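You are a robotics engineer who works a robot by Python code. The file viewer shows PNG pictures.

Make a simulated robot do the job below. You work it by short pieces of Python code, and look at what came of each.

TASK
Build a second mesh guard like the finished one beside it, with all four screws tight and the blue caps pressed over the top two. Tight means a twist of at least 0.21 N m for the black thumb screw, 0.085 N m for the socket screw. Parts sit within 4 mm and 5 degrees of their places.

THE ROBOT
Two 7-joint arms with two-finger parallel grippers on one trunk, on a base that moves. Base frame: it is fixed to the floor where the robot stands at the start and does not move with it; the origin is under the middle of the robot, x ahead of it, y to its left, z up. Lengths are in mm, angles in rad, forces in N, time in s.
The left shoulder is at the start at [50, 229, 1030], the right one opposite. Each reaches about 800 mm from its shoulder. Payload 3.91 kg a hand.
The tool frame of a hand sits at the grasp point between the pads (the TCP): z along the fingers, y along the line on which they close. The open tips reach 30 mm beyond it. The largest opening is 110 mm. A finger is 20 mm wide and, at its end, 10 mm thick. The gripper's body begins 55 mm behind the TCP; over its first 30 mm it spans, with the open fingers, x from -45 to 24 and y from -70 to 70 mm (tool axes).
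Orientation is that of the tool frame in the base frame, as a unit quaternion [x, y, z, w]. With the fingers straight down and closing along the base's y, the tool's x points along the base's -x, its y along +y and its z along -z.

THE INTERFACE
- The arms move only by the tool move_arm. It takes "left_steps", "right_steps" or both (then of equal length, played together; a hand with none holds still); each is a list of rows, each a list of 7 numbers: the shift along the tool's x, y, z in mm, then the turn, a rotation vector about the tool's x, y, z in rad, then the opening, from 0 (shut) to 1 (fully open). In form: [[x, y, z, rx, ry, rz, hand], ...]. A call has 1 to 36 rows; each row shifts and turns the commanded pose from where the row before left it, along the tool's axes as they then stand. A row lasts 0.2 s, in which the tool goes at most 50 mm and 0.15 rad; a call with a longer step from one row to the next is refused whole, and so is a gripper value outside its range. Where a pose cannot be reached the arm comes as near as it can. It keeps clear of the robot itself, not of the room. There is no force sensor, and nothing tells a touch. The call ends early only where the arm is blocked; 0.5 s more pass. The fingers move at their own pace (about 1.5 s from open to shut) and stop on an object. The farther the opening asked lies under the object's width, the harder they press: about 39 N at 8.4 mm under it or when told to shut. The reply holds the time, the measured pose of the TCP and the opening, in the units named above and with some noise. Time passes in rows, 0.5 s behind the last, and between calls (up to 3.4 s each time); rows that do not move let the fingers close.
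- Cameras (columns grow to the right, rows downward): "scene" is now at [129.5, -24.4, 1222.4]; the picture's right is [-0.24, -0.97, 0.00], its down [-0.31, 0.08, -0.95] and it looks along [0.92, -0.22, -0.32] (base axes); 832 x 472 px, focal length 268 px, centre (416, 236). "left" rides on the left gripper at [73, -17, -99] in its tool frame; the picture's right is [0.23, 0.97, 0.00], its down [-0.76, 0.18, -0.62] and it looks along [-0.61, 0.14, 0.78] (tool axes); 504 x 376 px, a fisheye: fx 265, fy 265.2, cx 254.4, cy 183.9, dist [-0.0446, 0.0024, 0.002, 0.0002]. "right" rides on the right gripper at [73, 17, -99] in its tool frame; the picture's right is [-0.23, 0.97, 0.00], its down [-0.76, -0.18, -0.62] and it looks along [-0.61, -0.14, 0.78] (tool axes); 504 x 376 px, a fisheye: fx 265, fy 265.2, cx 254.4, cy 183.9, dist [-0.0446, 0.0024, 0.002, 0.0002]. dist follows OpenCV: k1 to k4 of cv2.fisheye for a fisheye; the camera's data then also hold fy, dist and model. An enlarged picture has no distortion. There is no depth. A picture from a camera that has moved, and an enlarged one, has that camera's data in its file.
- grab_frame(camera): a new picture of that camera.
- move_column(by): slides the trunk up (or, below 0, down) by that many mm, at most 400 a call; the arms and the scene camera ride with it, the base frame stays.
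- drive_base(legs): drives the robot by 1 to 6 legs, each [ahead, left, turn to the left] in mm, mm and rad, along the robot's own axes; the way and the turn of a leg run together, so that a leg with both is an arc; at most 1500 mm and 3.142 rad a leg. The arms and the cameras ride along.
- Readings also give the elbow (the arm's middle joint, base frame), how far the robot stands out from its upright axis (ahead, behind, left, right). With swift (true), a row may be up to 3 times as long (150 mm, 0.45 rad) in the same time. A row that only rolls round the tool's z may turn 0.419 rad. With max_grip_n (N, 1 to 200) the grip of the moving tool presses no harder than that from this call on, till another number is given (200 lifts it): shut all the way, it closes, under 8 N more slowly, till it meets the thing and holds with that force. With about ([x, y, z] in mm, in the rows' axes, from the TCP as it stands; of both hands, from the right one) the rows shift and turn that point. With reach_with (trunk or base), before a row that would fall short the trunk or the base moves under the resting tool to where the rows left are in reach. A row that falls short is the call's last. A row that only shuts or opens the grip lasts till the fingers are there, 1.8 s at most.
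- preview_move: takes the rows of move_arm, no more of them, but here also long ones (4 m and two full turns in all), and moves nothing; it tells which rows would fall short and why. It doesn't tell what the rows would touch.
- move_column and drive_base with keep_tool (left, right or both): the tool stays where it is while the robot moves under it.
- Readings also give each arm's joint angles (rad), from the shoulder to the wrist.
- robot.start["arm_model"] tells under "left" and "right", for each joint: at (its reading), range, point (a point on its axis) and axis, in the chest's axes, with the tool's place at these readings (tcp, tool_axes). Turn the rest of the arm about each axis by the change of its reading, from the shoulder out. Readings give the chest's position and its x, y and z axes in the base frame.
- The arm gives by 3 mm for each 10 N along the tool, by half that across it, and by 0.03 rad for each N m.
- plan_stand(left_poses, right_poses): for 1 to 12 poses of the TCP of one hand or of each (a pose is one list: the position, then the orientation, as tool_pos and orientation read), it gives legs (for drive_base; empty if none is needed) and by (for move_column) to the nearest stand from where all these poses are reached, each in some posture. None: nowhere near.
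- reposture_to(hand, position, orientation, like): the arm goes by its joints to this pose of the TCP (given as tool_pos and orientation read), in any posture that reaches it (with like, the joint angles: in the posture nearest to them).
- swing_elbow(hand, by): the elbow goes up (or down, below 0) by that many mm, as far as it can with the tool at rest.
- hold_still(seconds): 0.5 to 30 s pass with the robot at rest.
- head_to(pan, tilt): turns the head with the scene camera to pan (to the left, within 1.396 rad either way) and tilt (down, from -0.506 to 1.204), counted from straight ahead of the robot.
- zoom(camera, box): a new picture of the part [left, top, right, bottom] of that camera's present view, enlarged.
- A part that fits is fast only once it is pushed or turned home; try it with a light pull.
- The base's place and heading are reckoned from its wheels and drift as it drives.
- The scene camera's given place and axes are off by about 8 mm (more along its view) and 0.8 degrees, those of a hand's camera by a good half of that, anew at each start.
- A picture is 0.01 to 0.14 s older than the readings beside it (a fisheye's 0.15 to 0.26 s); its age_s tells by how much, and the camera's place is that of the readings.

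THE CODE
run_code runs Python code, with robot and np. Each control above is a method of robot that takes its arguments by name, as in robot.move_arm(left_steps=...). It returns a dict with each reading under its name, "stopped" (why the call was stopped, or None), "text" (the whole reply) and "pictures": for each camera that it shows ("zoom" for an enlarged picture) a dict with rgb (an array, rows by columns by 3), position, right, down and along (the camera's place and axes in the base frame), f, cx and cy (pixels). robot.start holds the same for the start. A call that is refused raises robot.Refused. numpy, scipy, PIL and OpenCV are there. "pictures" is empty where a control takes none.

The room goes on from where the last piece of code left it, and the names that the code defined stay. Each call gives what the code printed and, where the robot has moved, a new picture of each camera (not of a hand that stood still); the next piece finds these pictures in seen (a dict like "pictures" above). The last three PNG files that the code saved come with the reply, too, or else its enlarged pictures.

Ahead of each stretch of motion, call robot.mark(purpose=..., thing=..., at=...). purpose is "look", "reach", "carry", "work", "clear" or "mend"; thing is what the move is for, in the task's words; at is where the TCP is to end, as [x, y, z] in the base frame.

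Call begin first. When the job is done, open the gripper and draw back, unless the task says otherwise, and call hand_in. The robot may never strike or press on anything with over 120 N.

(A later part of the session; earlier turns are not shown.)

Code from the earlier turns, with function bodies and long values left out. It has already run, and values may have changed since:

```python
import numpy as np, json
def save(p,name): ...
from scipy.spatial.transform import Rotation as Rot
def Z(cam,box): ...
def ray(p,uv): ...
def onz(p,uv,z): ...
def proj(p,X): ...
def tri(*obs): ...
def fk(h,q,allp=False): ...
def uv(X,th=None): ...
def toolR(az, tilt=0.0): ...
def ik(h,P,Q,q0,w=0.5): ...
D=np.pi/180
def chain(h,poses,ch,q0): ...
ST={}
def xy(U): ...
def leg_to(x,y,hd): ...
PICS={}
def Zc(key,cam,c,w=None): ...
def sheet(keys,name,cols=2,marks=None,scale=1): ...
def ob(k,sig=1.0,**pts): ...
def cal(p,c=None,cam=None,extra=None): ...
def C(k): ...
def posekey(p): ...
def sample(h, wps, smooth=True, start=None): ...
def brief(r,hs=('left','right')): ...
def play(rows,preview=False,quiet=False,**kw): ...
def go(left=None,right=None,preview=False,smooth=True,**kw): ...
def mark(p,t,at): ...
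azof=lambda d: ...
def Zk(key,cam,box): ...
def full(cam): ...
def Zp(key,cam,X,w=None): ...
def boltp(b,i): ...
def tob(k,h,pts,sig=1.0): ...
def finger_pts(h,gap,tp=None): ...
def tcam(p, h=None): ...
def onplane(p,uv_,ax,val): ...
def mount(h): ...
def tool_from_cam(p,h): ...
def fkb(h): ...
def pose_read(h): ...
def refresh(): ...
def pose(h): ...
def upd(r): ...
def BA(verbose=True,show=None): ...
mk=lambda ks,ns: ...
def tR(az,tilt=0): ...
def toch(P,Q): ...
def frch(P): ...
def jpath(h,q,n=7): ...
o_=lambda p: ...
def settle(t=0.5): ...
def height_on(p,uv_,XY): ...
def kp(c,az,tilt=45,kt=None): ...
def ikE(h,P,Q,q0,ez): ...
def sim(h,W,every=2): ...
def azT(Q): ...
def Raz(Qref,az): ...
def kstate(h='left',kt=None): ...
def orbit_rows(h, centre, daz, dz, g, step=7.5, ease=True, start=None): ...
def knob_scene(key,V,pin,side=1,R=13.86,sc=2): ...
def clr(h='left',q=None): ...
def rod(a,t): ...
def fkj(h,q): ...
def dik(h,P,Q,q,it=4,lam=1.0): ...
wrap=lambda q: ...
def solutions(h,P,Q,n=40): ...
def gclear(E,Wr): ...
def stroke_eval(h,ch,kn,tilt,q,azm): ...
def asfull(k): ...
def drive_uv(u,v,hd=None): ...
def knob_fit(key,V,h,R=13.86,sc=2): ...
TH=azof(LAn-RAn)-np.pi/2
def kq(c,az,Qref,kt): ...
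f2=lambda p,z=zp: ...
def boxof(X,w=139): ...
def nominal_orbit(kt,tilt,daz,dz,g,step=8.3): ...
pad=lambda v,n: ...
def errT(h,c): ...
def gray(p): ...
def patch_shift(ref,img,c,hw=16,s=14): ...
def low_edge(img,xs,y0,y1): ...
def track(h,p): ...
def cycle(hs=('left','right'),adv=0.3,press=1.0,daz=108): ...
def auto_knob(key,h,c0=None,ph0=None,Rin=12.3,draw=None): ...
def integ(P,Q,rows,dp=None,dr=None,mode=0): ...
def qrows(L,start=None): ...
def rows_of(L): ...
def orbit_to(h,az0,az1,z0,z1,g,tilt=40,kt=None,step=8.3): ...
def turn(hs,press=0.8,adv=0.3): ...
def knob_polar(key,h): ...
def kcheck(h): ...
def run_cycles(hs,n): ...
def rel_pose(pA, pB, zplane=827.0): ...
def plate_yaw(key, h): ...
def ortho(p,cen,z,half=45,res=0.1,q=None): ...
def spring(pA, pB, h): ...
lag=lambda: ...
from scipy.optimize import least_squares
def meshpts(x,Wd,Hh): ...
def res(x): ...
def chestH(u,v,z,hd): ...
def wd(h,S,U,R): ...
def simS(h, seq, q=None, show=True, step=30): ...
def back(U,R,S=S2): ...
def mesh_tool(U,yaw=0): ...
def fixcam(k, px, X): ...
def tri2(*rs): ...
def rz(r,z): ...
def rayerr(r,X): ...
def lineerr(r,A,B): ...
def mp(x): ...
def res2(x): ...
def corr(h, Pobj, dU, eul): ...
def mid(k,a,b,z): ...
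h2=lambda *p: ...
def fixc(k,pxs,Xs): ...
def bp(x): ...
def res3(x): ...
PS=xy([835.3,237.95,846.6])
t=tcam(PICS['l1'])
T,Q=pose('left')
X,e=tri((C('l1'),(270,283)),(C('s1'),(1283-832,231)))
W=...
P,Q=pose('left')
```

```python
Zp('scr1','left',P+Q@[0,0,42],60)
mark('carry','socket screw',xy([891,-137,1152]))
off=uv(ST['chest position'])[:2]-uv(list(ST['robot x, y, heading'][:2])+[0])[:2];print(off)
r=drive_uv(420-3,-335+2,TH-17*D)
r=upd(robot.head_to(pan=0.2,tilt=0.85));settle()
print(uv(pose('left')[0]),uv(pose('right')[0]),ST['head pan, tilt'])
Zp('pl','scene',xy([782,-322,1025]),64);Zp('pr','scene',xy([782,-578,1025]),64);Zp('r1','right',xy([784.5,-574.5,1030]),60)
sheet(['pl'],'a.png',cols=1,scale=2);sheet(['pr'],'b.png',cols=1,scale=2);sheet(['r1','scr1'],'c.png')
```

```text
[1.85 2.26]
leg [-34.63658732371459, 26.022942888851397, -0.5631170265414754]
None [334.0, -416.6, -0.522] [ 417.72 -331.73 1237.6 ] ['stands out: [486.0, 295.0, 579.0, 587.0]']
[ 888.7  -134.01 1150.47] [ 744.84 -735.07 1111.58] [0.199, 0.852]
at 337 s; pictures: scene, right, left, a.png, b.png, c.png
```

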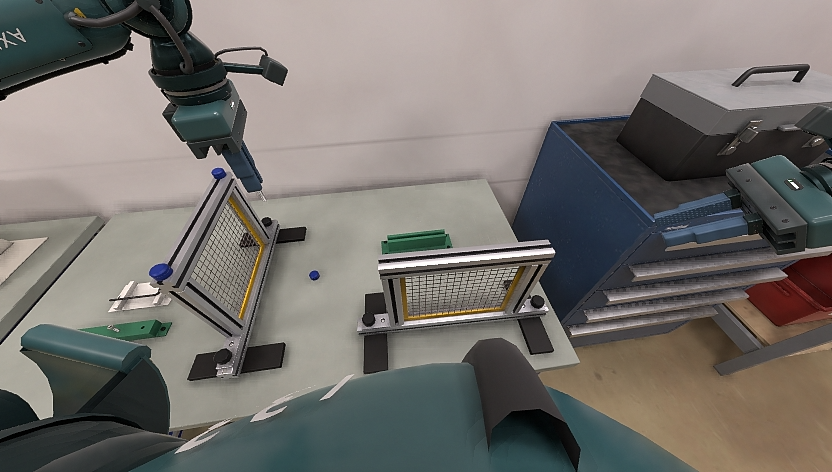

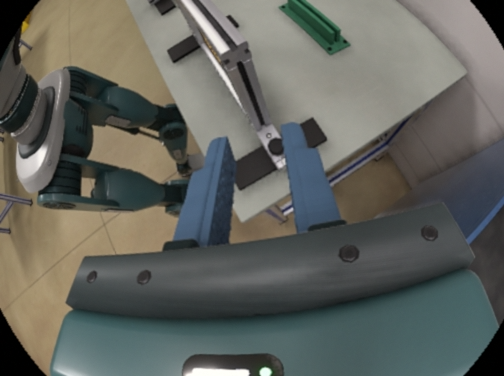

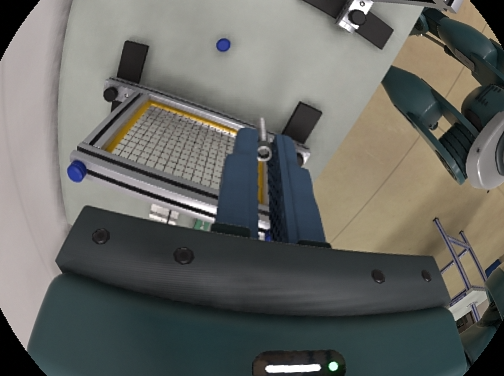

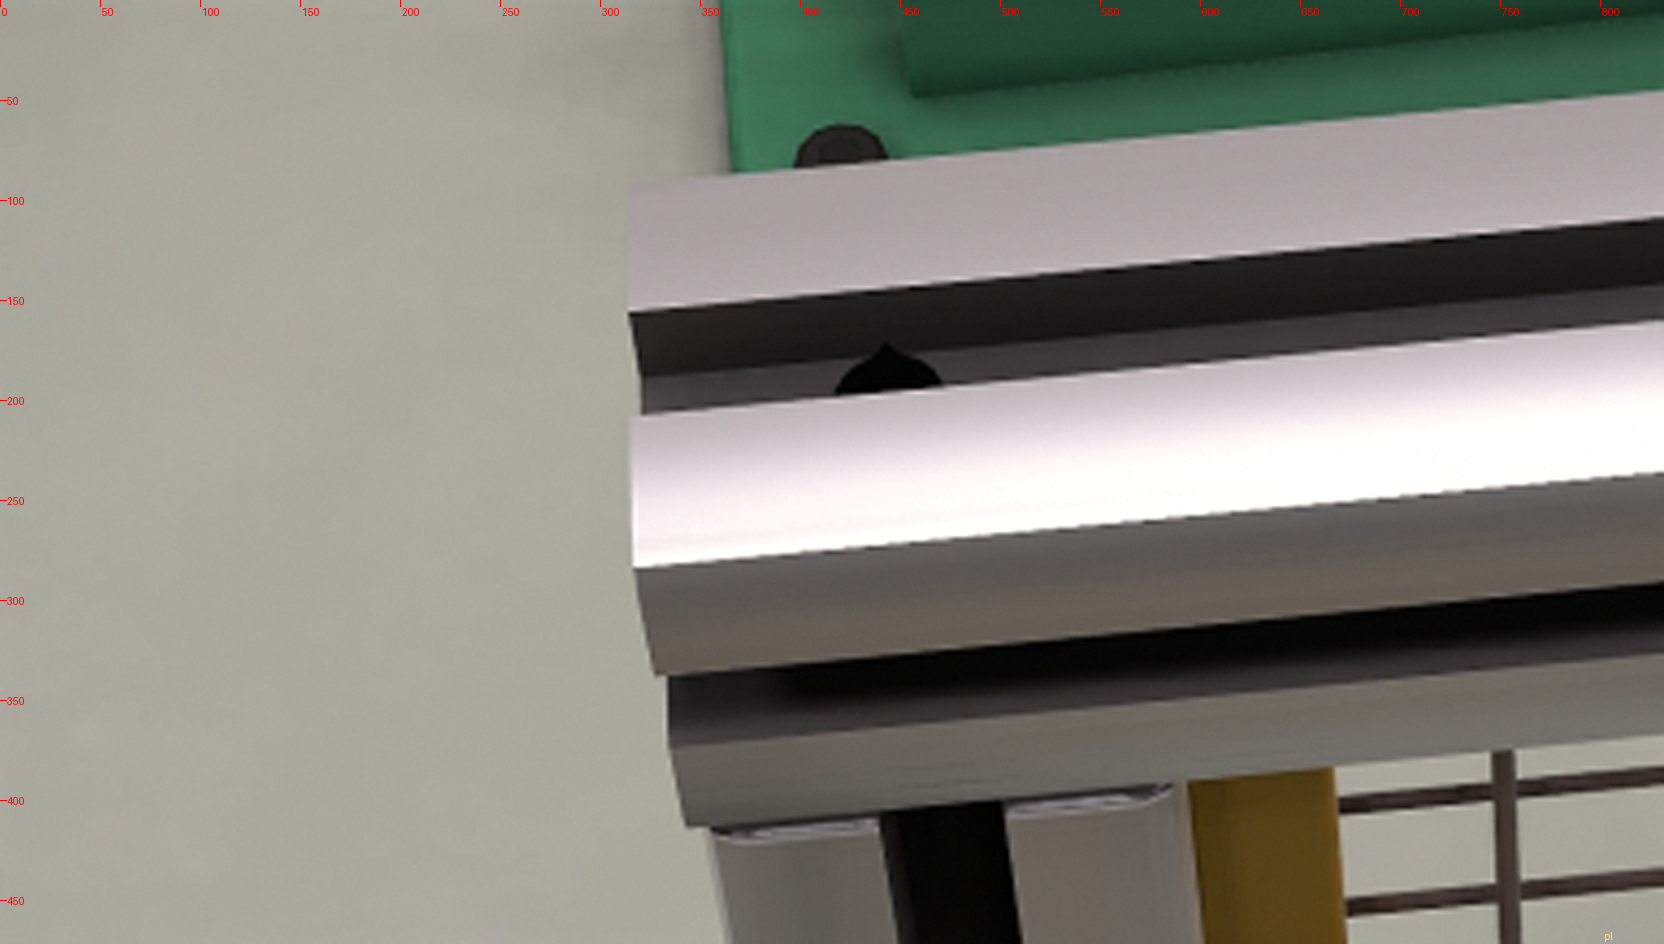

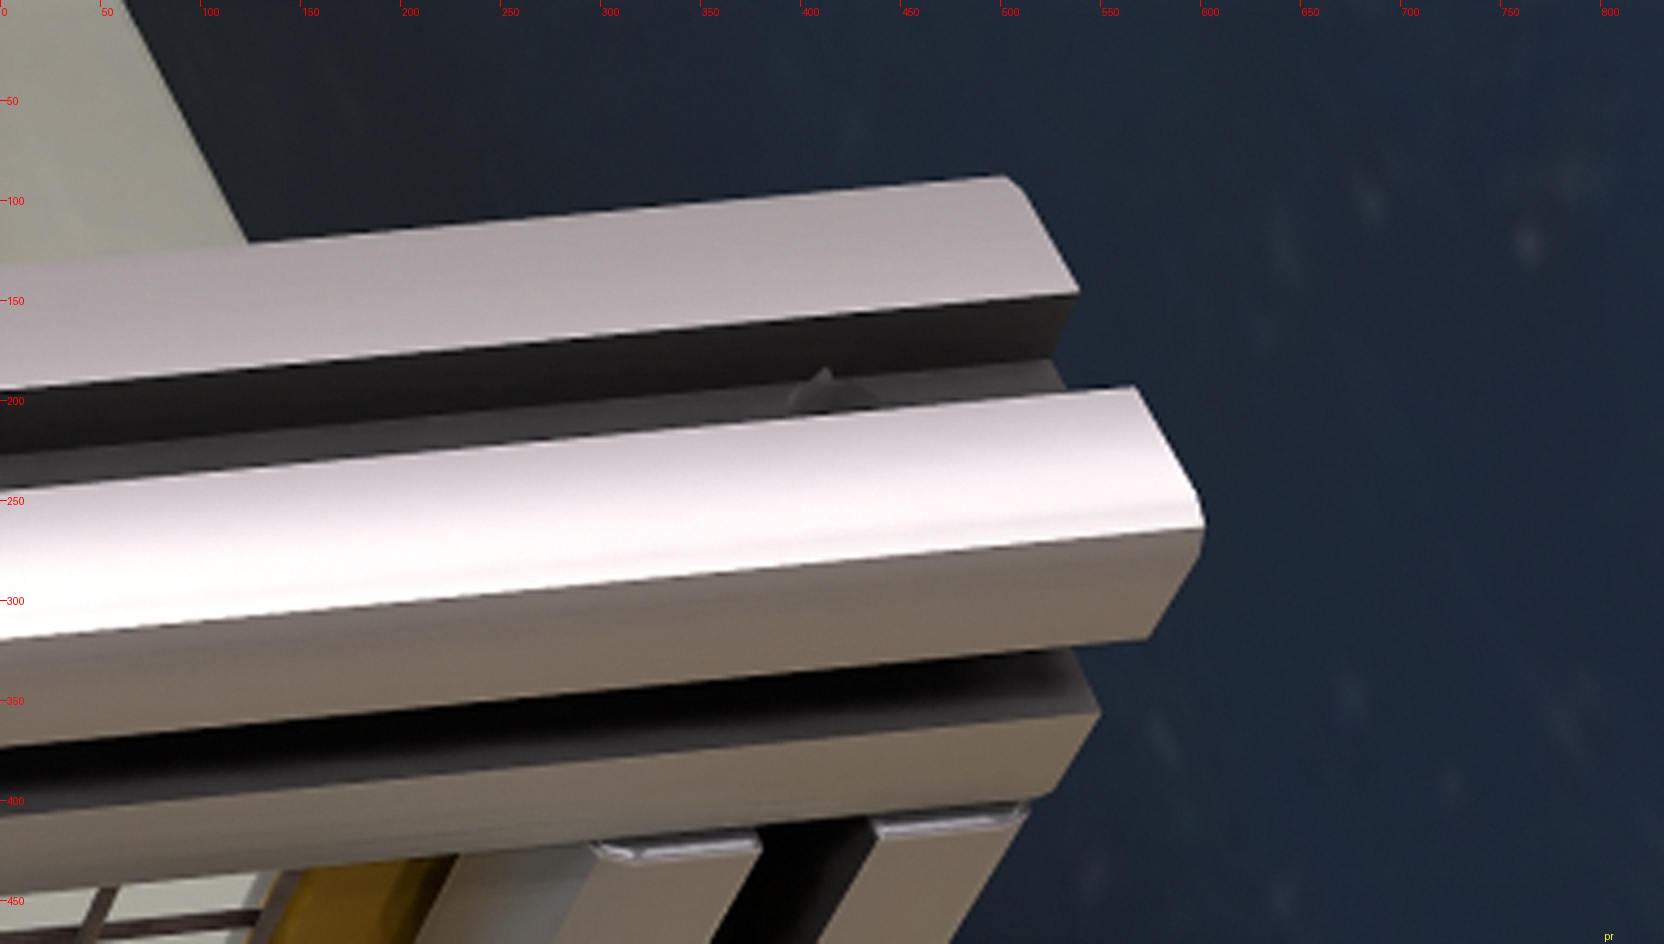

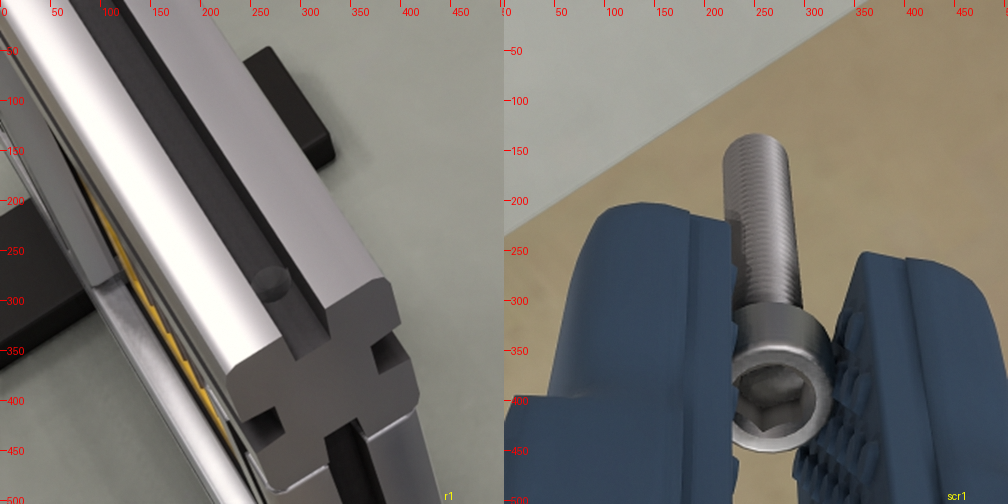

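```python
EL=(onz(C('pl'),h2(629,313),1037.5)+onz(C('pl'),h2(630,417),1037.5))/2;ER=(onz(C('pr'),h2(1080,291),1037.5)+onz(C('pr'),h2(1134,386),1037.5))/2
print(uv(EL),uv(ER),np.linalg.norm(EL-ER))
pl_=(onz(C('pl'),h2(879,829),1007.2)+onz(C('pl'),h2(1005,815),1007.2))/2;pr_=(onz(C('pr'),h2(762,850),1007.2)+onz(C('pr'),h2(878,838),1007.2))/2
print(uv(pl_)+[15,0,0],uv(pr_)+[15,0,0])
print('right cam hole',uv(onz(C('r1'),(271,284),1031.5)),uv((onz(C('r1'),(281,337),1037.5)+onz(C('r1'),(328,309),1037.5))/2))
P,Q=pose('left');Zp('s1','scene',P+Q@[0,0,45],50);Zp('scr1','left',P+Q@[0,0,44],44)
sheet(['s1'],'a.png',cols=1,scale=2);sheet(['scr1'],'b.png',cols=1,scale=2)
```

```text
[ 783.84 -310.46 1037.5 ] [ 783.36 -590.26 1037.5 ] 279.79474159340657
[ 784.15 -325.97 1007.2 ] [ 782.99 -575.76 1007.2 ]
right cam hole [ 784.22 -576.12 1031.5 ] [ 784.22 -591.37 1037.5 ]
at 337 s; pictures: a.png, b.png
```

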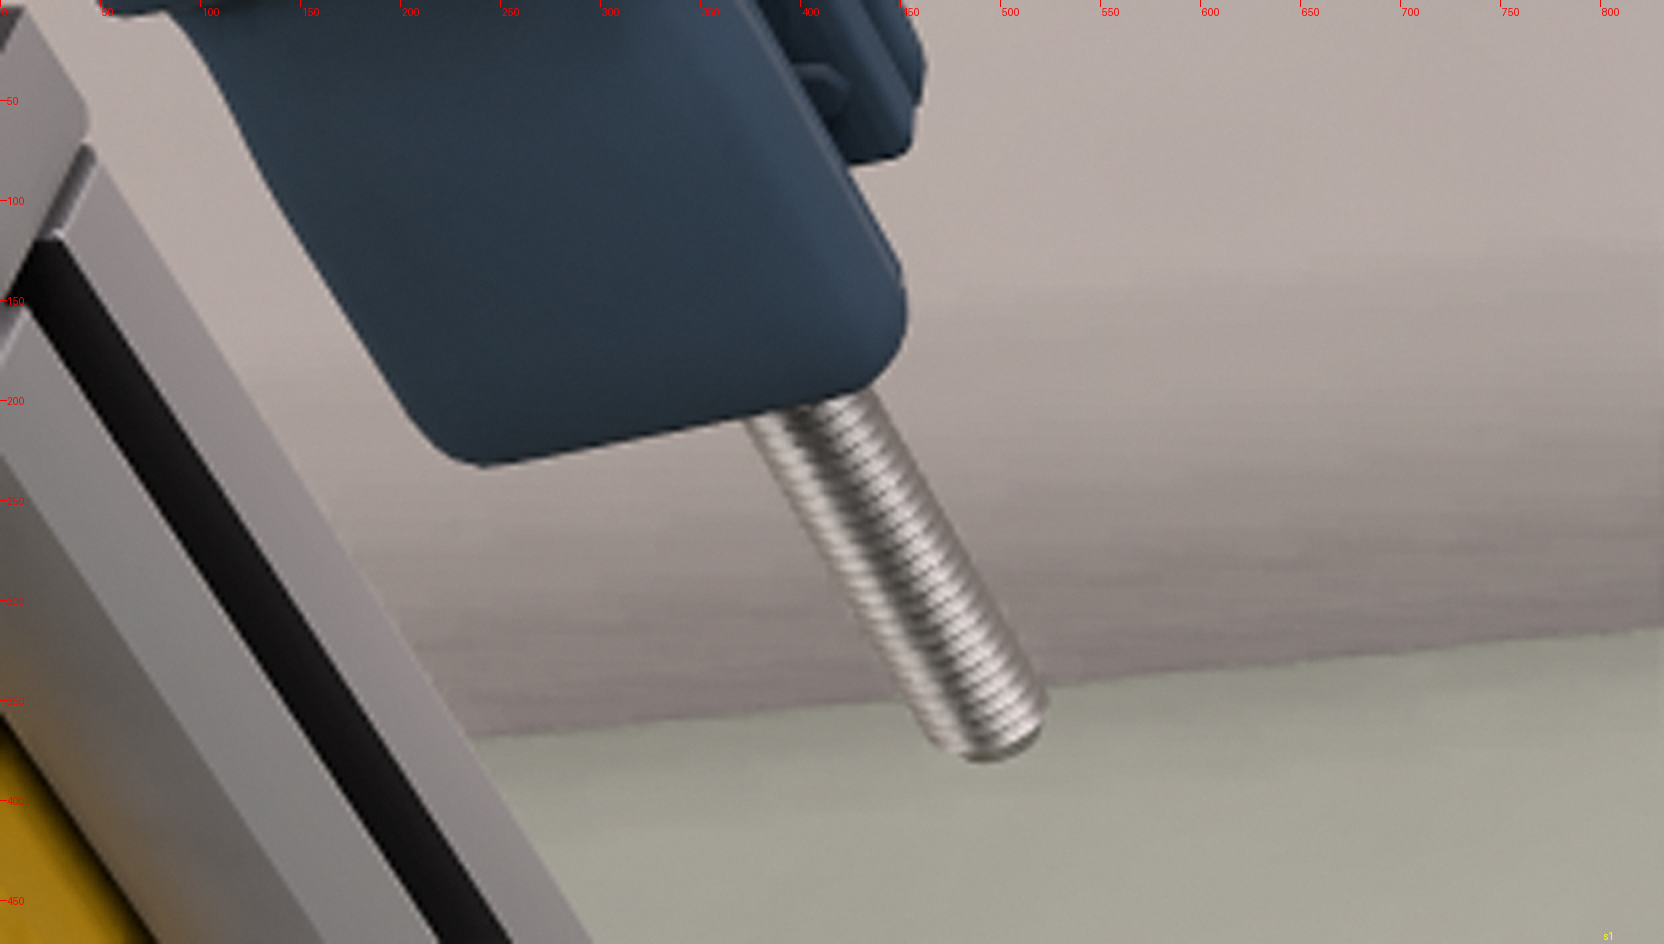

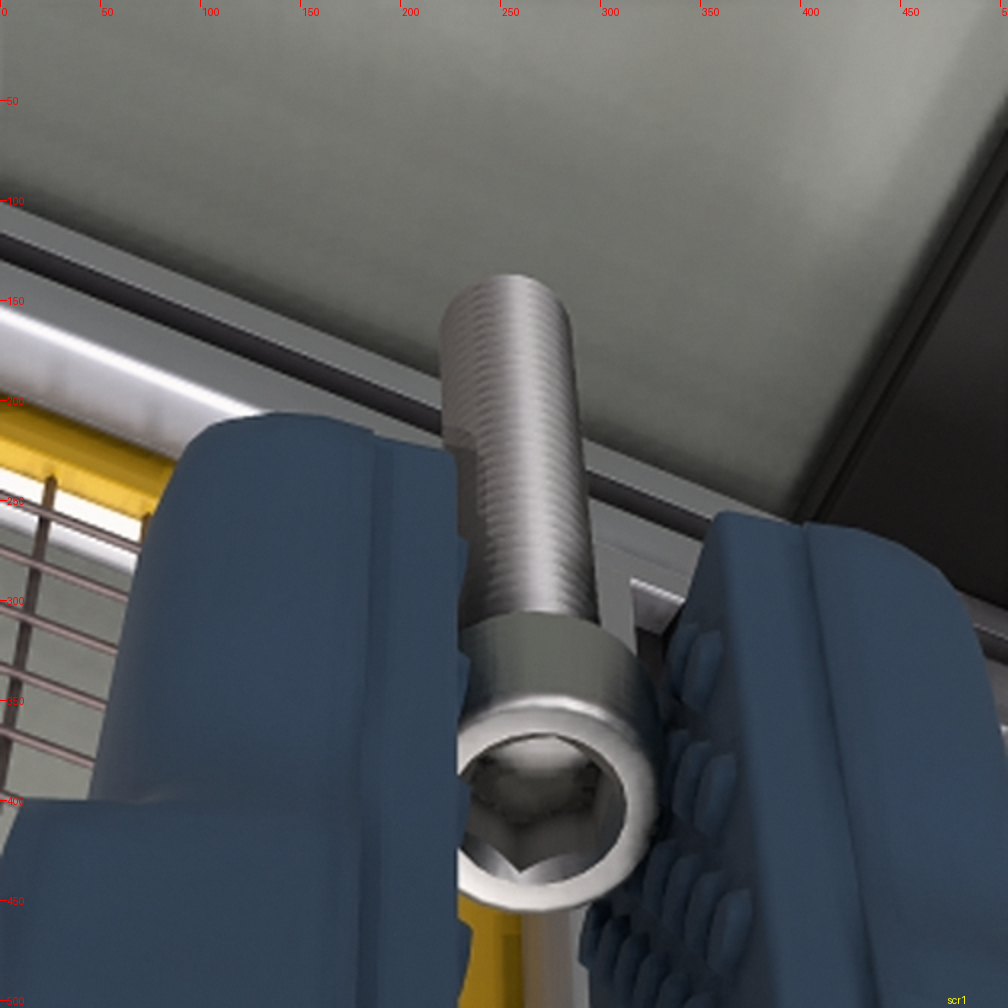

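```python
def screwfit(hk,htip,hhead,sk,stip,sup):
    T,Q=PICS[hk]['tool']['left']
    r1,r2,r3,r4=ray(C(hk),htip),ray(C(hk),hhead),ray(C(sk),stip),ray(C(sk),sup)
    def f(x):
        A,B=T+Q@x[:3],T+Q@x[3:6]
        return np.r_[rayerr(r1,A),rayerr(r2,B),rayerr(r3,A),lineerr(r4,A,B)]
    s=least_squares(f,[0,0,60,0,0,20]);print('tip',s.x[:3],'head',s.x[3:],'len',np.linalg.norm(s.x[:3]-s.x[3:]),'res',np.abs(s.fun).max());return s.x
x=screwfit('scr1',h2(506,333),h2(537,808),'s1',h2(990,722),h2(808,403))
t=tcam(PICS['scr1'])
for z in (19,21,23): print(z,onz(t,h2(537,808),z),onz(t,h2(506,333),z+40.3))
```

```text
tip [ 0.36 -0.23 60.76] head [ 0.69  0.3  20.4 ] len 40.35958008199403 res 0.020496260732230098
19 [ 1.54  0.06 19.  ] [ 1.   -0.41 59.3 ]
21 [ 0.32  0.41 21.  ] [ 0.09 -0.16 61.3 ]
23 [-0.89  0.75 23.  ] [-0.82  0.09 63.3 ]
at 337 s; pictures: none, as the robot has not moved
```

```python
def screw_pose(x,tipW,Qref):
    a=(x[:3]-x[3:]);a/=np.linalg.norm(a);tip=x[:3]+0.7*a
    w=Qref@a;ax=np.cross(w,[0,0,-1]);Q=Rot.from_rotvec(ax).as_matrix()@Qref
    return np.array(tipW)-Q@tip,Q
XS=x
Pt,Qt=screw_pose(XS,xy([783.3,-575.5,1041.5]),tR(-78,0));print(uv(Pt))
W=[dict(p=xy([795,-535,1128]),R=Qt),dict(p=Pt+[0,0,10],v=25),dict(p=Pt,v=10)]
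sim('left',W);go(left=W,preview=True)
mark('carry','socket screw',Pt)
r=go(left=W);settle();print(uv(pose('left')[0]))
Xh=xy([783.4,-575.3,1037])
Zp('l1','left',Xh,44);Zp('s1','scene',Xh+xy([0,-3,3]),50);Zp('r1','right',Xh+[0,0,3],44)
sheet(['s1'],'a.png',cols=1,scale=2);sheet(['l1'],'b.png',cols=1,scale=2);sheet(['r1'],'c.png',cols=1,scale=2)
```

```text
[ 783.68 -574.55 1102.95]
0.0 [ 2.03  1.23 -1.76  1.97 -1.34  1.73 -0.31] elb [ 724.  112. 1288.] wr [ 888. -134. 1340.] tcp [ 889. -134. 1150.]
0.0 [ 2.    1.02 -1.75  2.01 -1.29  1.64 -0.08] elb [ 765.   67. 1308.] wr [ 870. -214. 1336.] tcp [ 870. -214. 1146.]
0.0 [ 1.97  0.78 -1.73  1.97 -1.26  1.57  0.11] elb [ 801.    3. 1325.] wr [ 852. -293. 1331.] tcp [ 851. -294. 1141.]
0.0 [ 1.94  0.52 -1.72  1.85 -1.25  1.52  0.24] elb [ 823.  -73. 1335.] wr [ 834. -373. 1327.] tcp [ 832. -375. 1137.]
0.0 [ 1.91  0.27 -1.7   1.67 -1.24  1.49  0.31] elb [ 826. -153. 1337.] wr [ 815. -453. 1322.] tcp [ 814. -455. 1132.]
0.0 [ 1.88  0.02 -1.7   1.43 -1.23  1.49  0.32] elb [ 812. -228. 1331.] wr [ 798. -528. 1317.] tcp [ 796. -530. 1127.]
0.0 [ 1.85 -0.11 -1.71  1.29 -1.24  1.48  0.31] elb [ 798. -268. 1320.] wr [ 787. -568. 1302.] tcp [ 785. -570. 1112.]
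0.0 [ 1.84 -0.13 -1.72  1.27 -1.25  1.47  0.31] elb [ 797. -273. 1315.] wr [ 786. -573. 1293.] tcp [ 784. -575. 1103.]
0.0 [ 1.84 -0.13 -1.72  1.27 -1.25  1.47  0.31] elb [ 797. -273. 1315.] wr [ 786. -573. 1293.] tcp [ 784. -575. 1103.]
14 rows: every row is in reach
t 340.2 stopped None
left [ 638.42 -731.24 1104.97] az 269.39 zaxis [-0.0145, -0.0107, -0.9998] gap 8.4 q [1.834, -0.136, -1.714, 1.267, -1.257, 1.468, 0.309] elb [716.1, -439.4, 1315.6]
  > left joints allow a turn about the tool's z of: [3.316, -2.967]
[ 782.06 -574.75 1105.13]
at 341 s; pictures: scene, left, a.png, b.png, c.png
```

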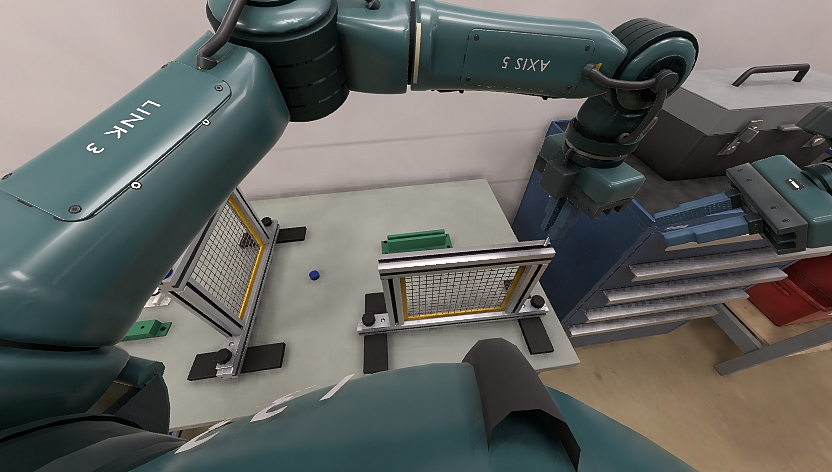

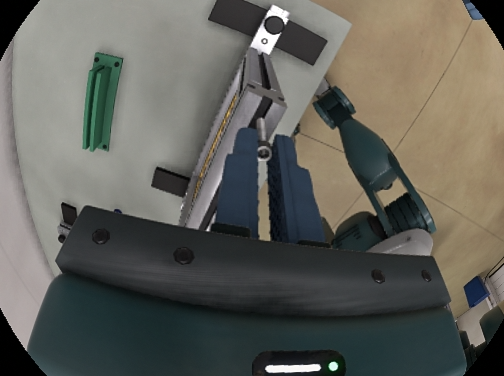

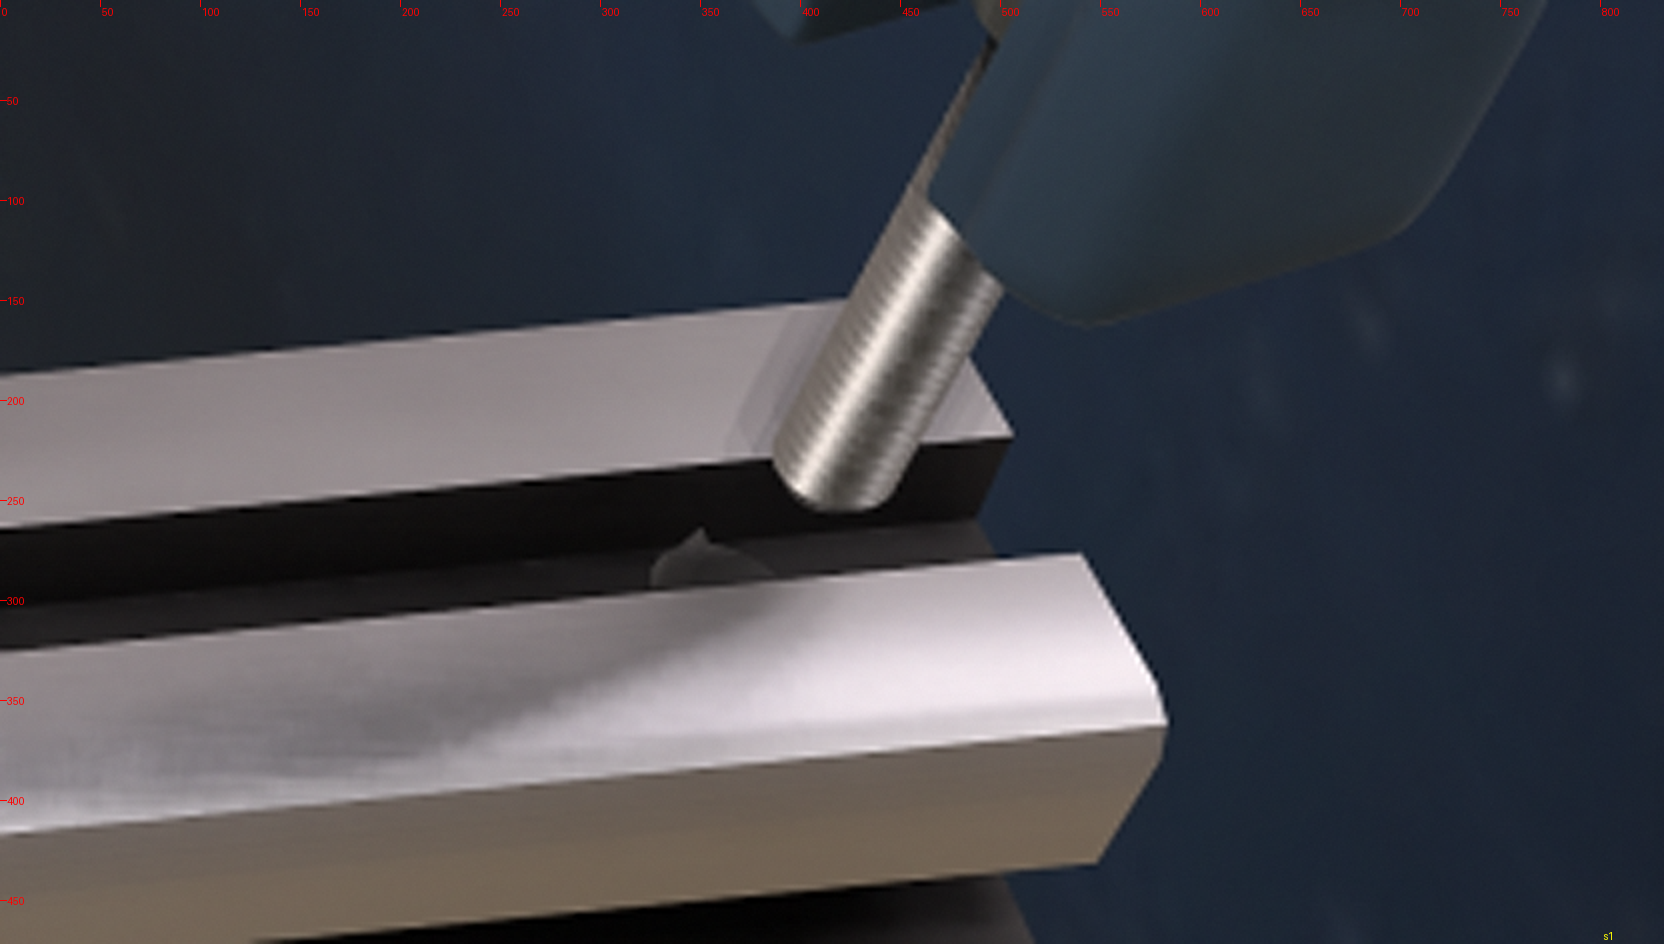

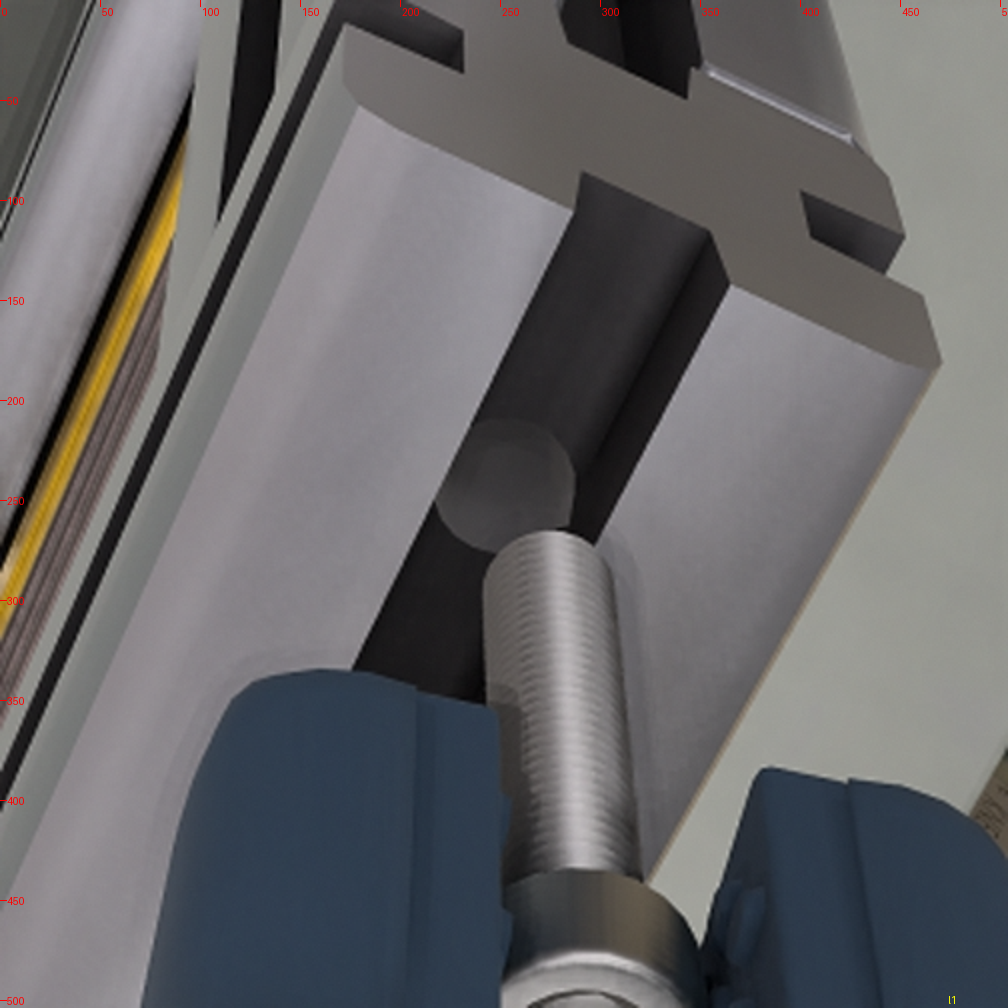

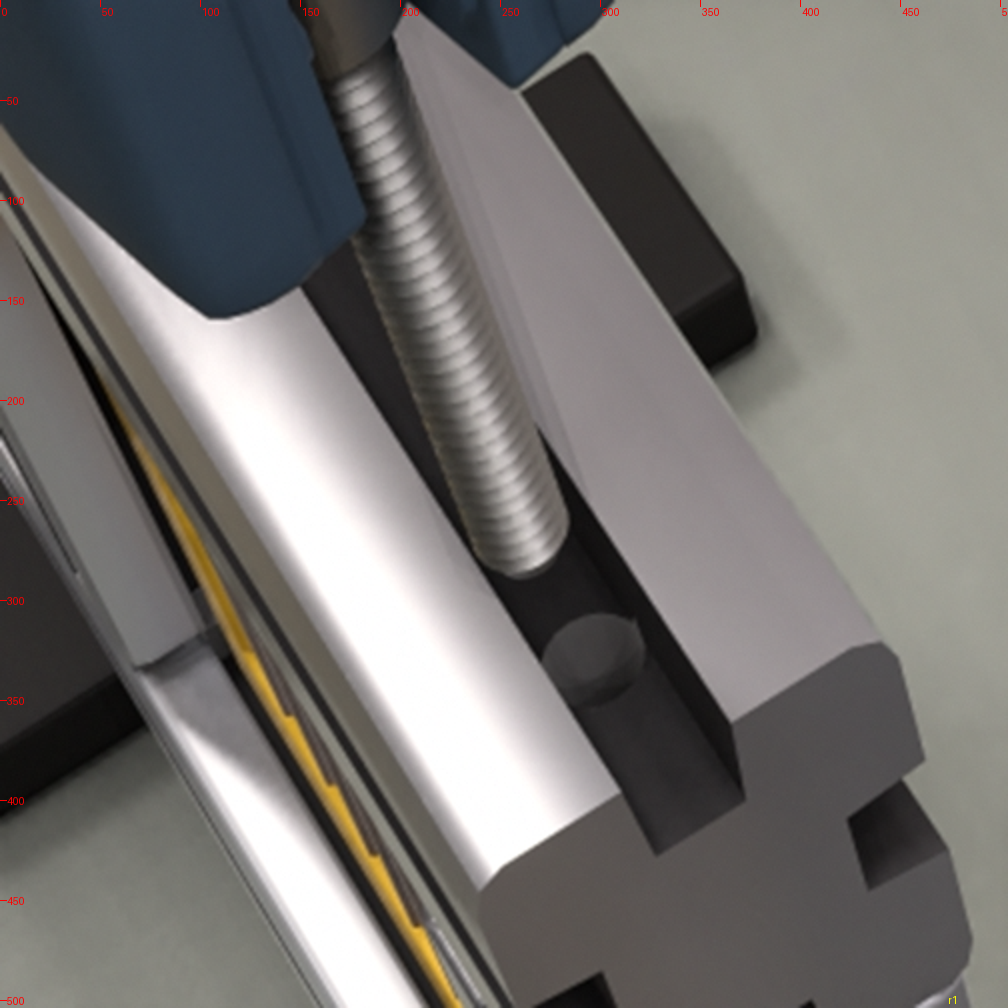

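```python
BH=xy([783.4,-575.3,1031.5]);BE=BH+xy([0,-15,6])
ll=fixc('l1',[h2(505,486)],[BH]);rr=fixc('r1',[h2(591,659)],[BH]);ss=fixc('s1',[h2(1014,435),h2(1082,553)],[BE+xy([4,0,0]),BE+xy([-4,0,0])])
X,e=tri2(ll(h2(548,590)),rr(h2(519,530)),ss(h2(836,467)));print(uv(X)-uv(BH),e)
X2,e=tri2(ll(h2(548,590)),rr(h2(519,530)));print(uv(X2)-uv(BH),e)
# axis direction
def pn(r1,r2): n=np.cross(r1[1],r2[1]);return n/np.linalg.norm(n)
N=np.array([pn(ll(h2(548,590)),ll(h2(571,872))),pn(rr(h2(519,530)),rr(h2(372,88))),pn(ss(h2(836,467)),ss(h2(950,258)))])
a=np.linalg.svd(N)[2][-1];a*=np.sign(a[2]);print('axis up',uv(a)/D,N@a)
```

```text
l1 fix mm 0.785052400745881
r1 fix mm 0.899962268705234
s1 fix mm 0.09663907400431175
[-1.53 -0.95 12.01] [0.1, 0.03, 0.09]
[-1.51 -0.8  11.83] [0.02, 0.02]
axis up [ 1.48 -1.88 57.25] [ 0.01 -0.    0.01]
at 341 s; pictures: none, as the robot has not moved
```

```python
def tang(r1,r2): return pn(r1,r2)
E=[(ss(h2(775,447)),ss(h2(985,47))),(ss(h2(895,492)),ss(h2(1003,289))),(rr(h2(333,85)),rr(h2(473,550))),(rr(h2(398,58)),rr(h2(567,515))),(ll(h2(612,587)),ll(h2(641,878)))]
N=np.array([pn(*e) for e in E]);a=np.linalg.svd(N)[2][-1];a*=np.sign(a[2]);print('axis up',uv(a)/D,N@a/D,N[:,2]/D)
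T,Q=pose('left');d=Q@(XS[3:]-XS[:3]);print(uv(d/np.linalg.norm(d))/D, uv(T+Q@XS[:3])-uv(BH))
```

```text
axis up [ 1.65 -1.15 57.26] [ 0.2   0.54  2.33 -2.13  0.78] [ 0.44  0.81  4.19 -0.31 -0.02]
[ 0.05  0.2  57.3 ] [-1.78 -0.62 12.89]
at 341 s; pictures: none, as the robot has not moved
```

```python
P,Q=pose('left');d=xy([1.5,0.75,0]);mark('carry','socket screw',P+d+[0,0,-9])
r=go(left=[dict(p=P+d+[0,0,-3]),dict(p=P+d+[0,0,-9],n=2)],smooth=False,quiet=True);settle();print(uv(pose('left')[0]))
Xh=xy([783.4,-575.3,1034])
Zp('l1','left',Xh,44);Zp('s1','scene',Xh+xy([0,-3,3]),50);Zp('r1','right',Xh+[0,0,3],44)
sheet(['s1'],'a.png',cols=1,scale=2);sheet(['l1'],'b.png',cols=1,scale=2);sheet(['r1'],'c.png',cols=1,scale=2)
```

```text
[ 784.31 -574.4  1094.78]
at 342 s; pictures: scene, left, a.png, b.png, c.png
```

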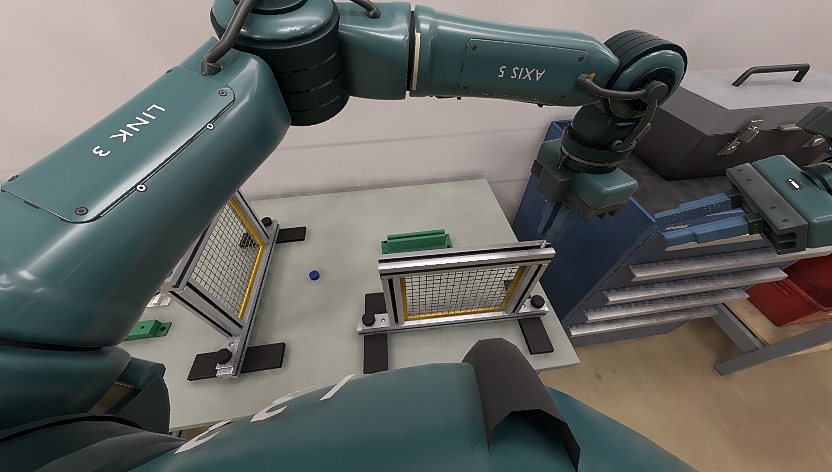

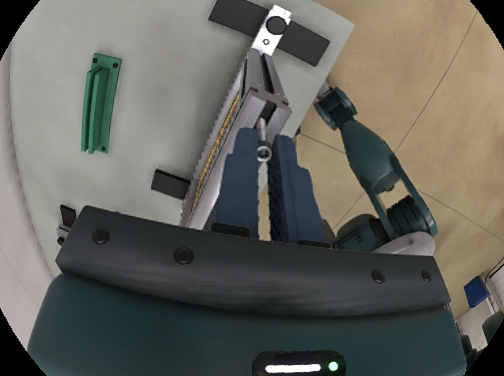

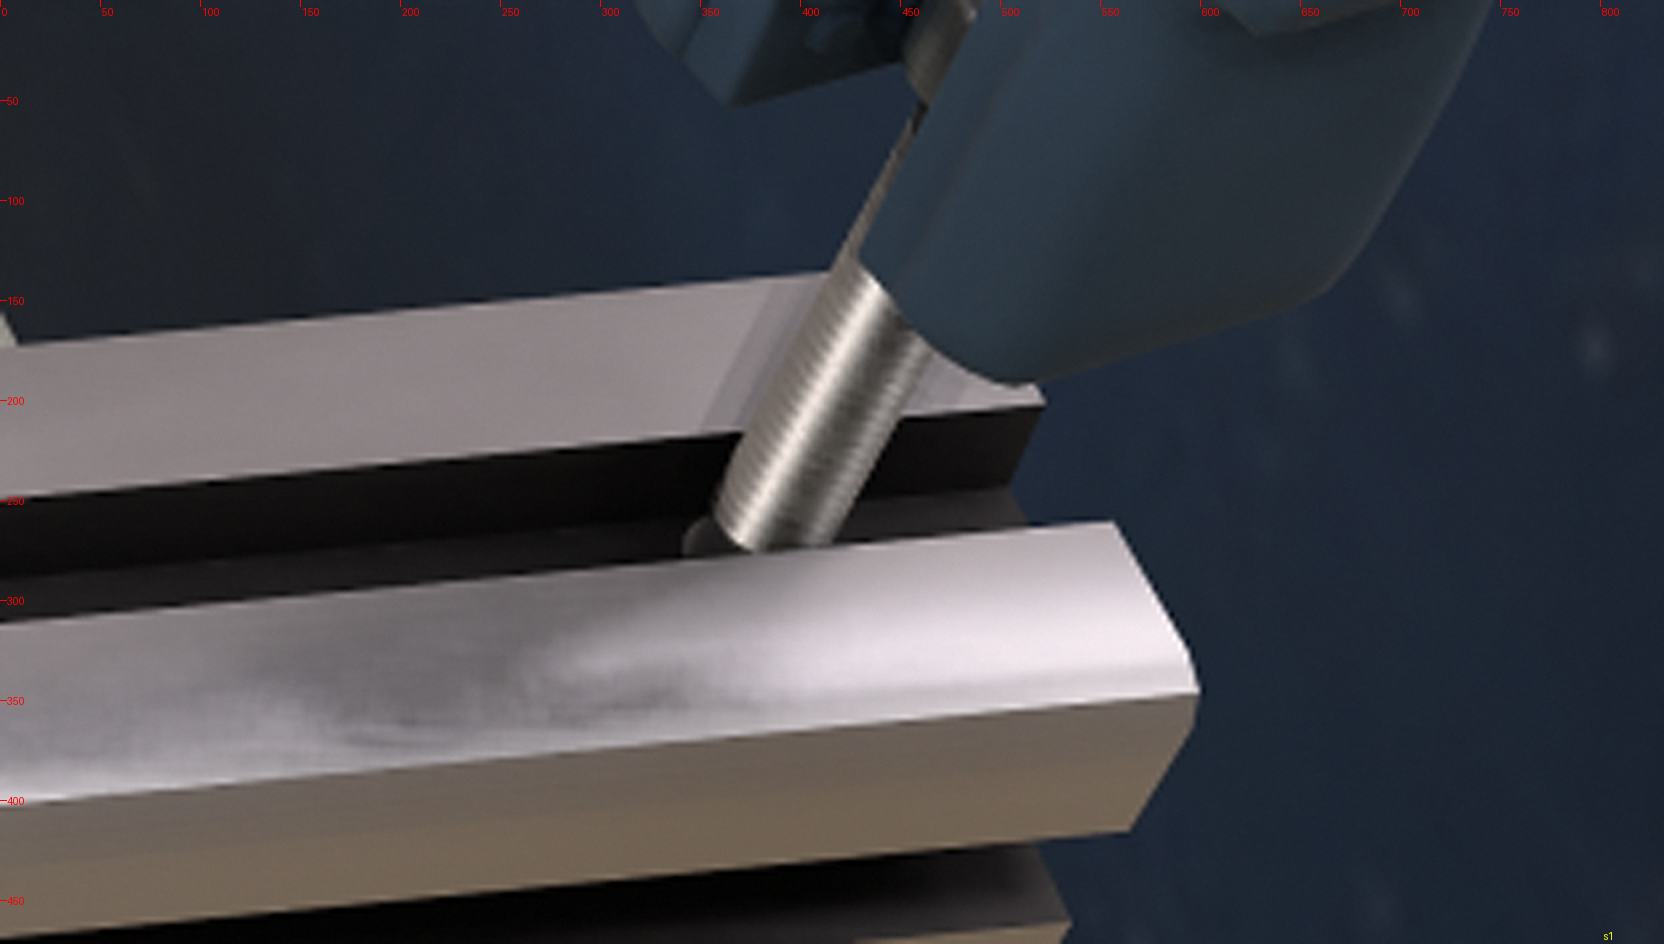

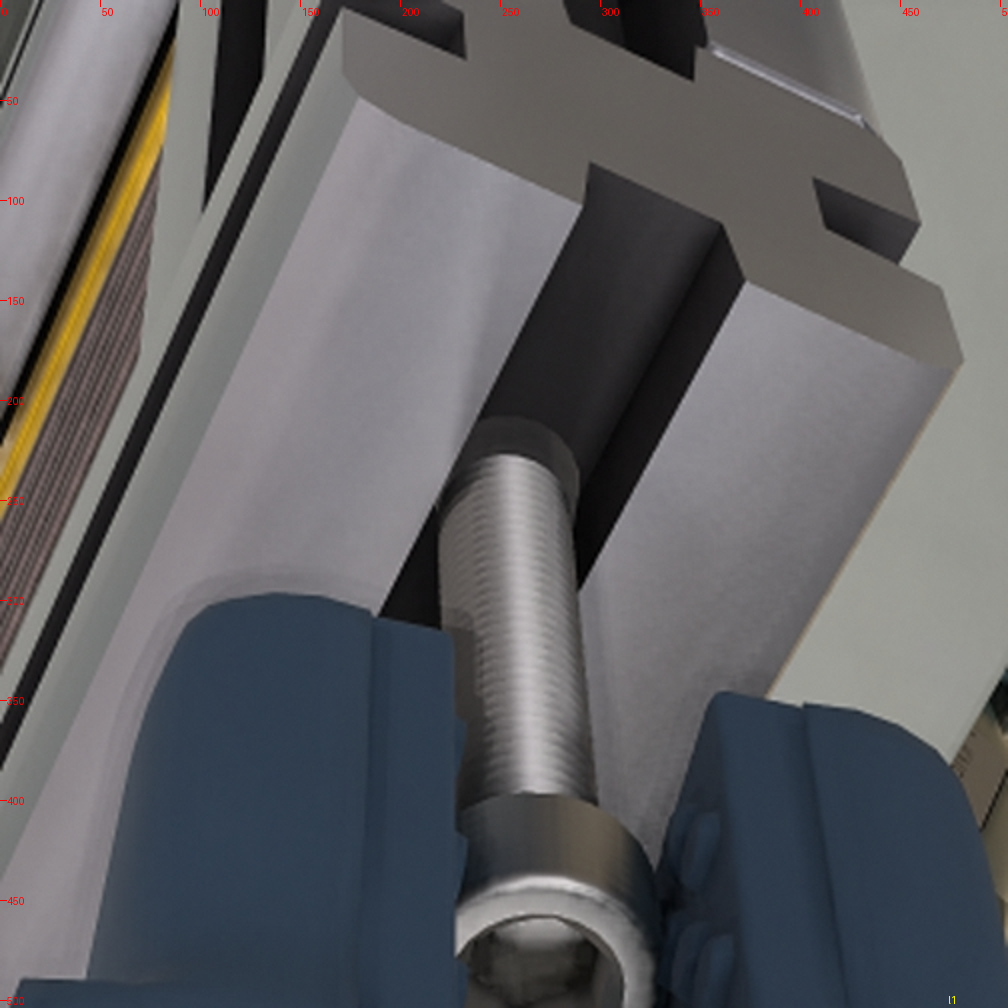

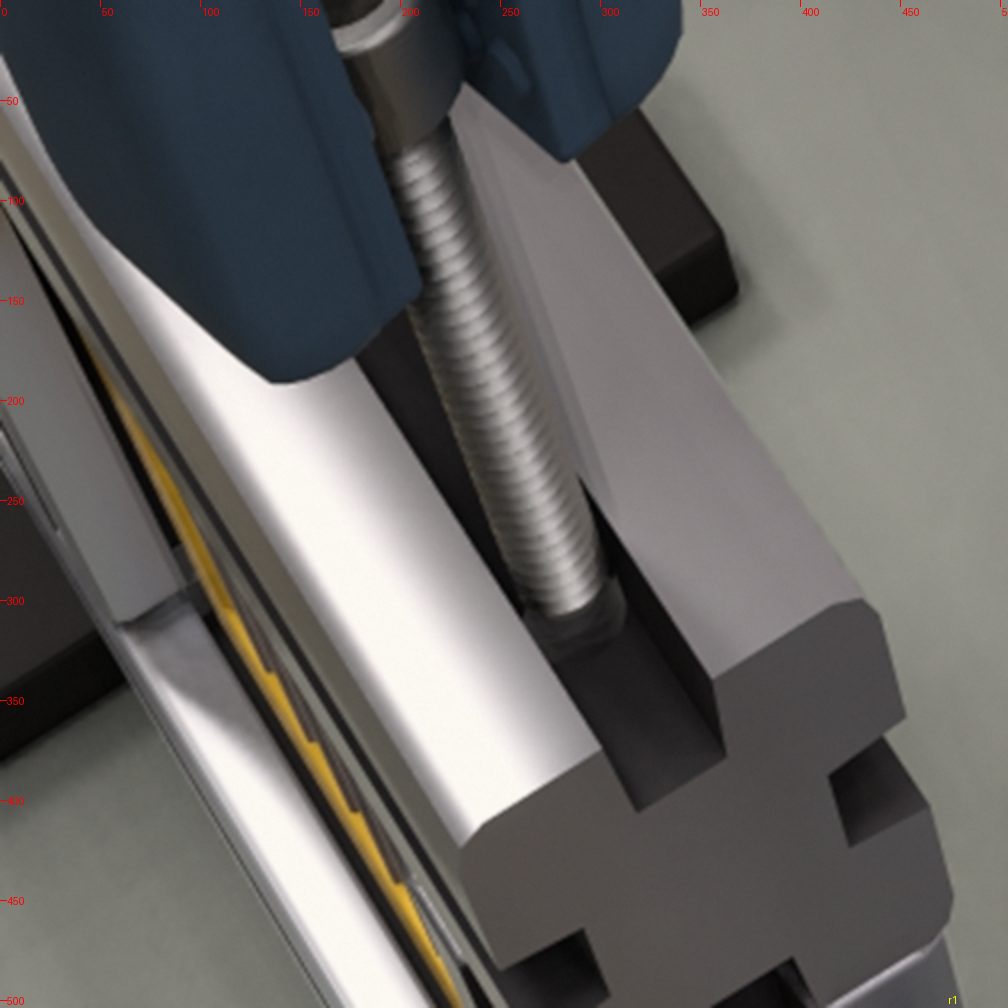

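```python
ll=fixc('l1',[h2(507,484)],[BH]);rr=fixc('r1',[h2(574,613)],[BH]);ss=fixc('s1',[h2(1046,403),h2(1114,521)],[BE+xy([4,0,0]),BE+xy([-4,0,0])])
X,e=tri2(ll(h2(505,514)),rr(h2(560,569)),ss(h2(778,525)));dv=uv(X)-uv(BH);print(dv,e)
P,Q=pose('left');d=xy([-dv[0]-.1,-dv[1]-.1,0]);assert np.linalg.norm(d)<1.2
mark('carry','socket screw',P+d+[0,0,-8])
r=go(left=[dict(p=P+d+[0,0,-1]),dict(p=P+d+[0,0,-8],n=3)],smooth=False,quiet=True);settle();print(uv(P),uv(pose('left')[0]))
Zp('l1','left',Xh,44);Zp('s1','scene',Xh+xy([0,-3,3]),50);Zp('r1','right',Xh+[0,0,3],44)
sheet(['l1','r1'],'b.png');sheet(['s1'],'a.png')
```

```text
l1 fix mm 0.6069133496735486
r1 fix mm 1.050417104754544
s1 fix mm 0.09663907400431175
[ 0.07 -0.01  3.29] [0.13, 0.14, 0.25]
[ 784.31 -574.4  1094.78] [ 783.76 -574.65 1086.7 ]
at 344 s; pictures: scene, left, b.png, a.png
```

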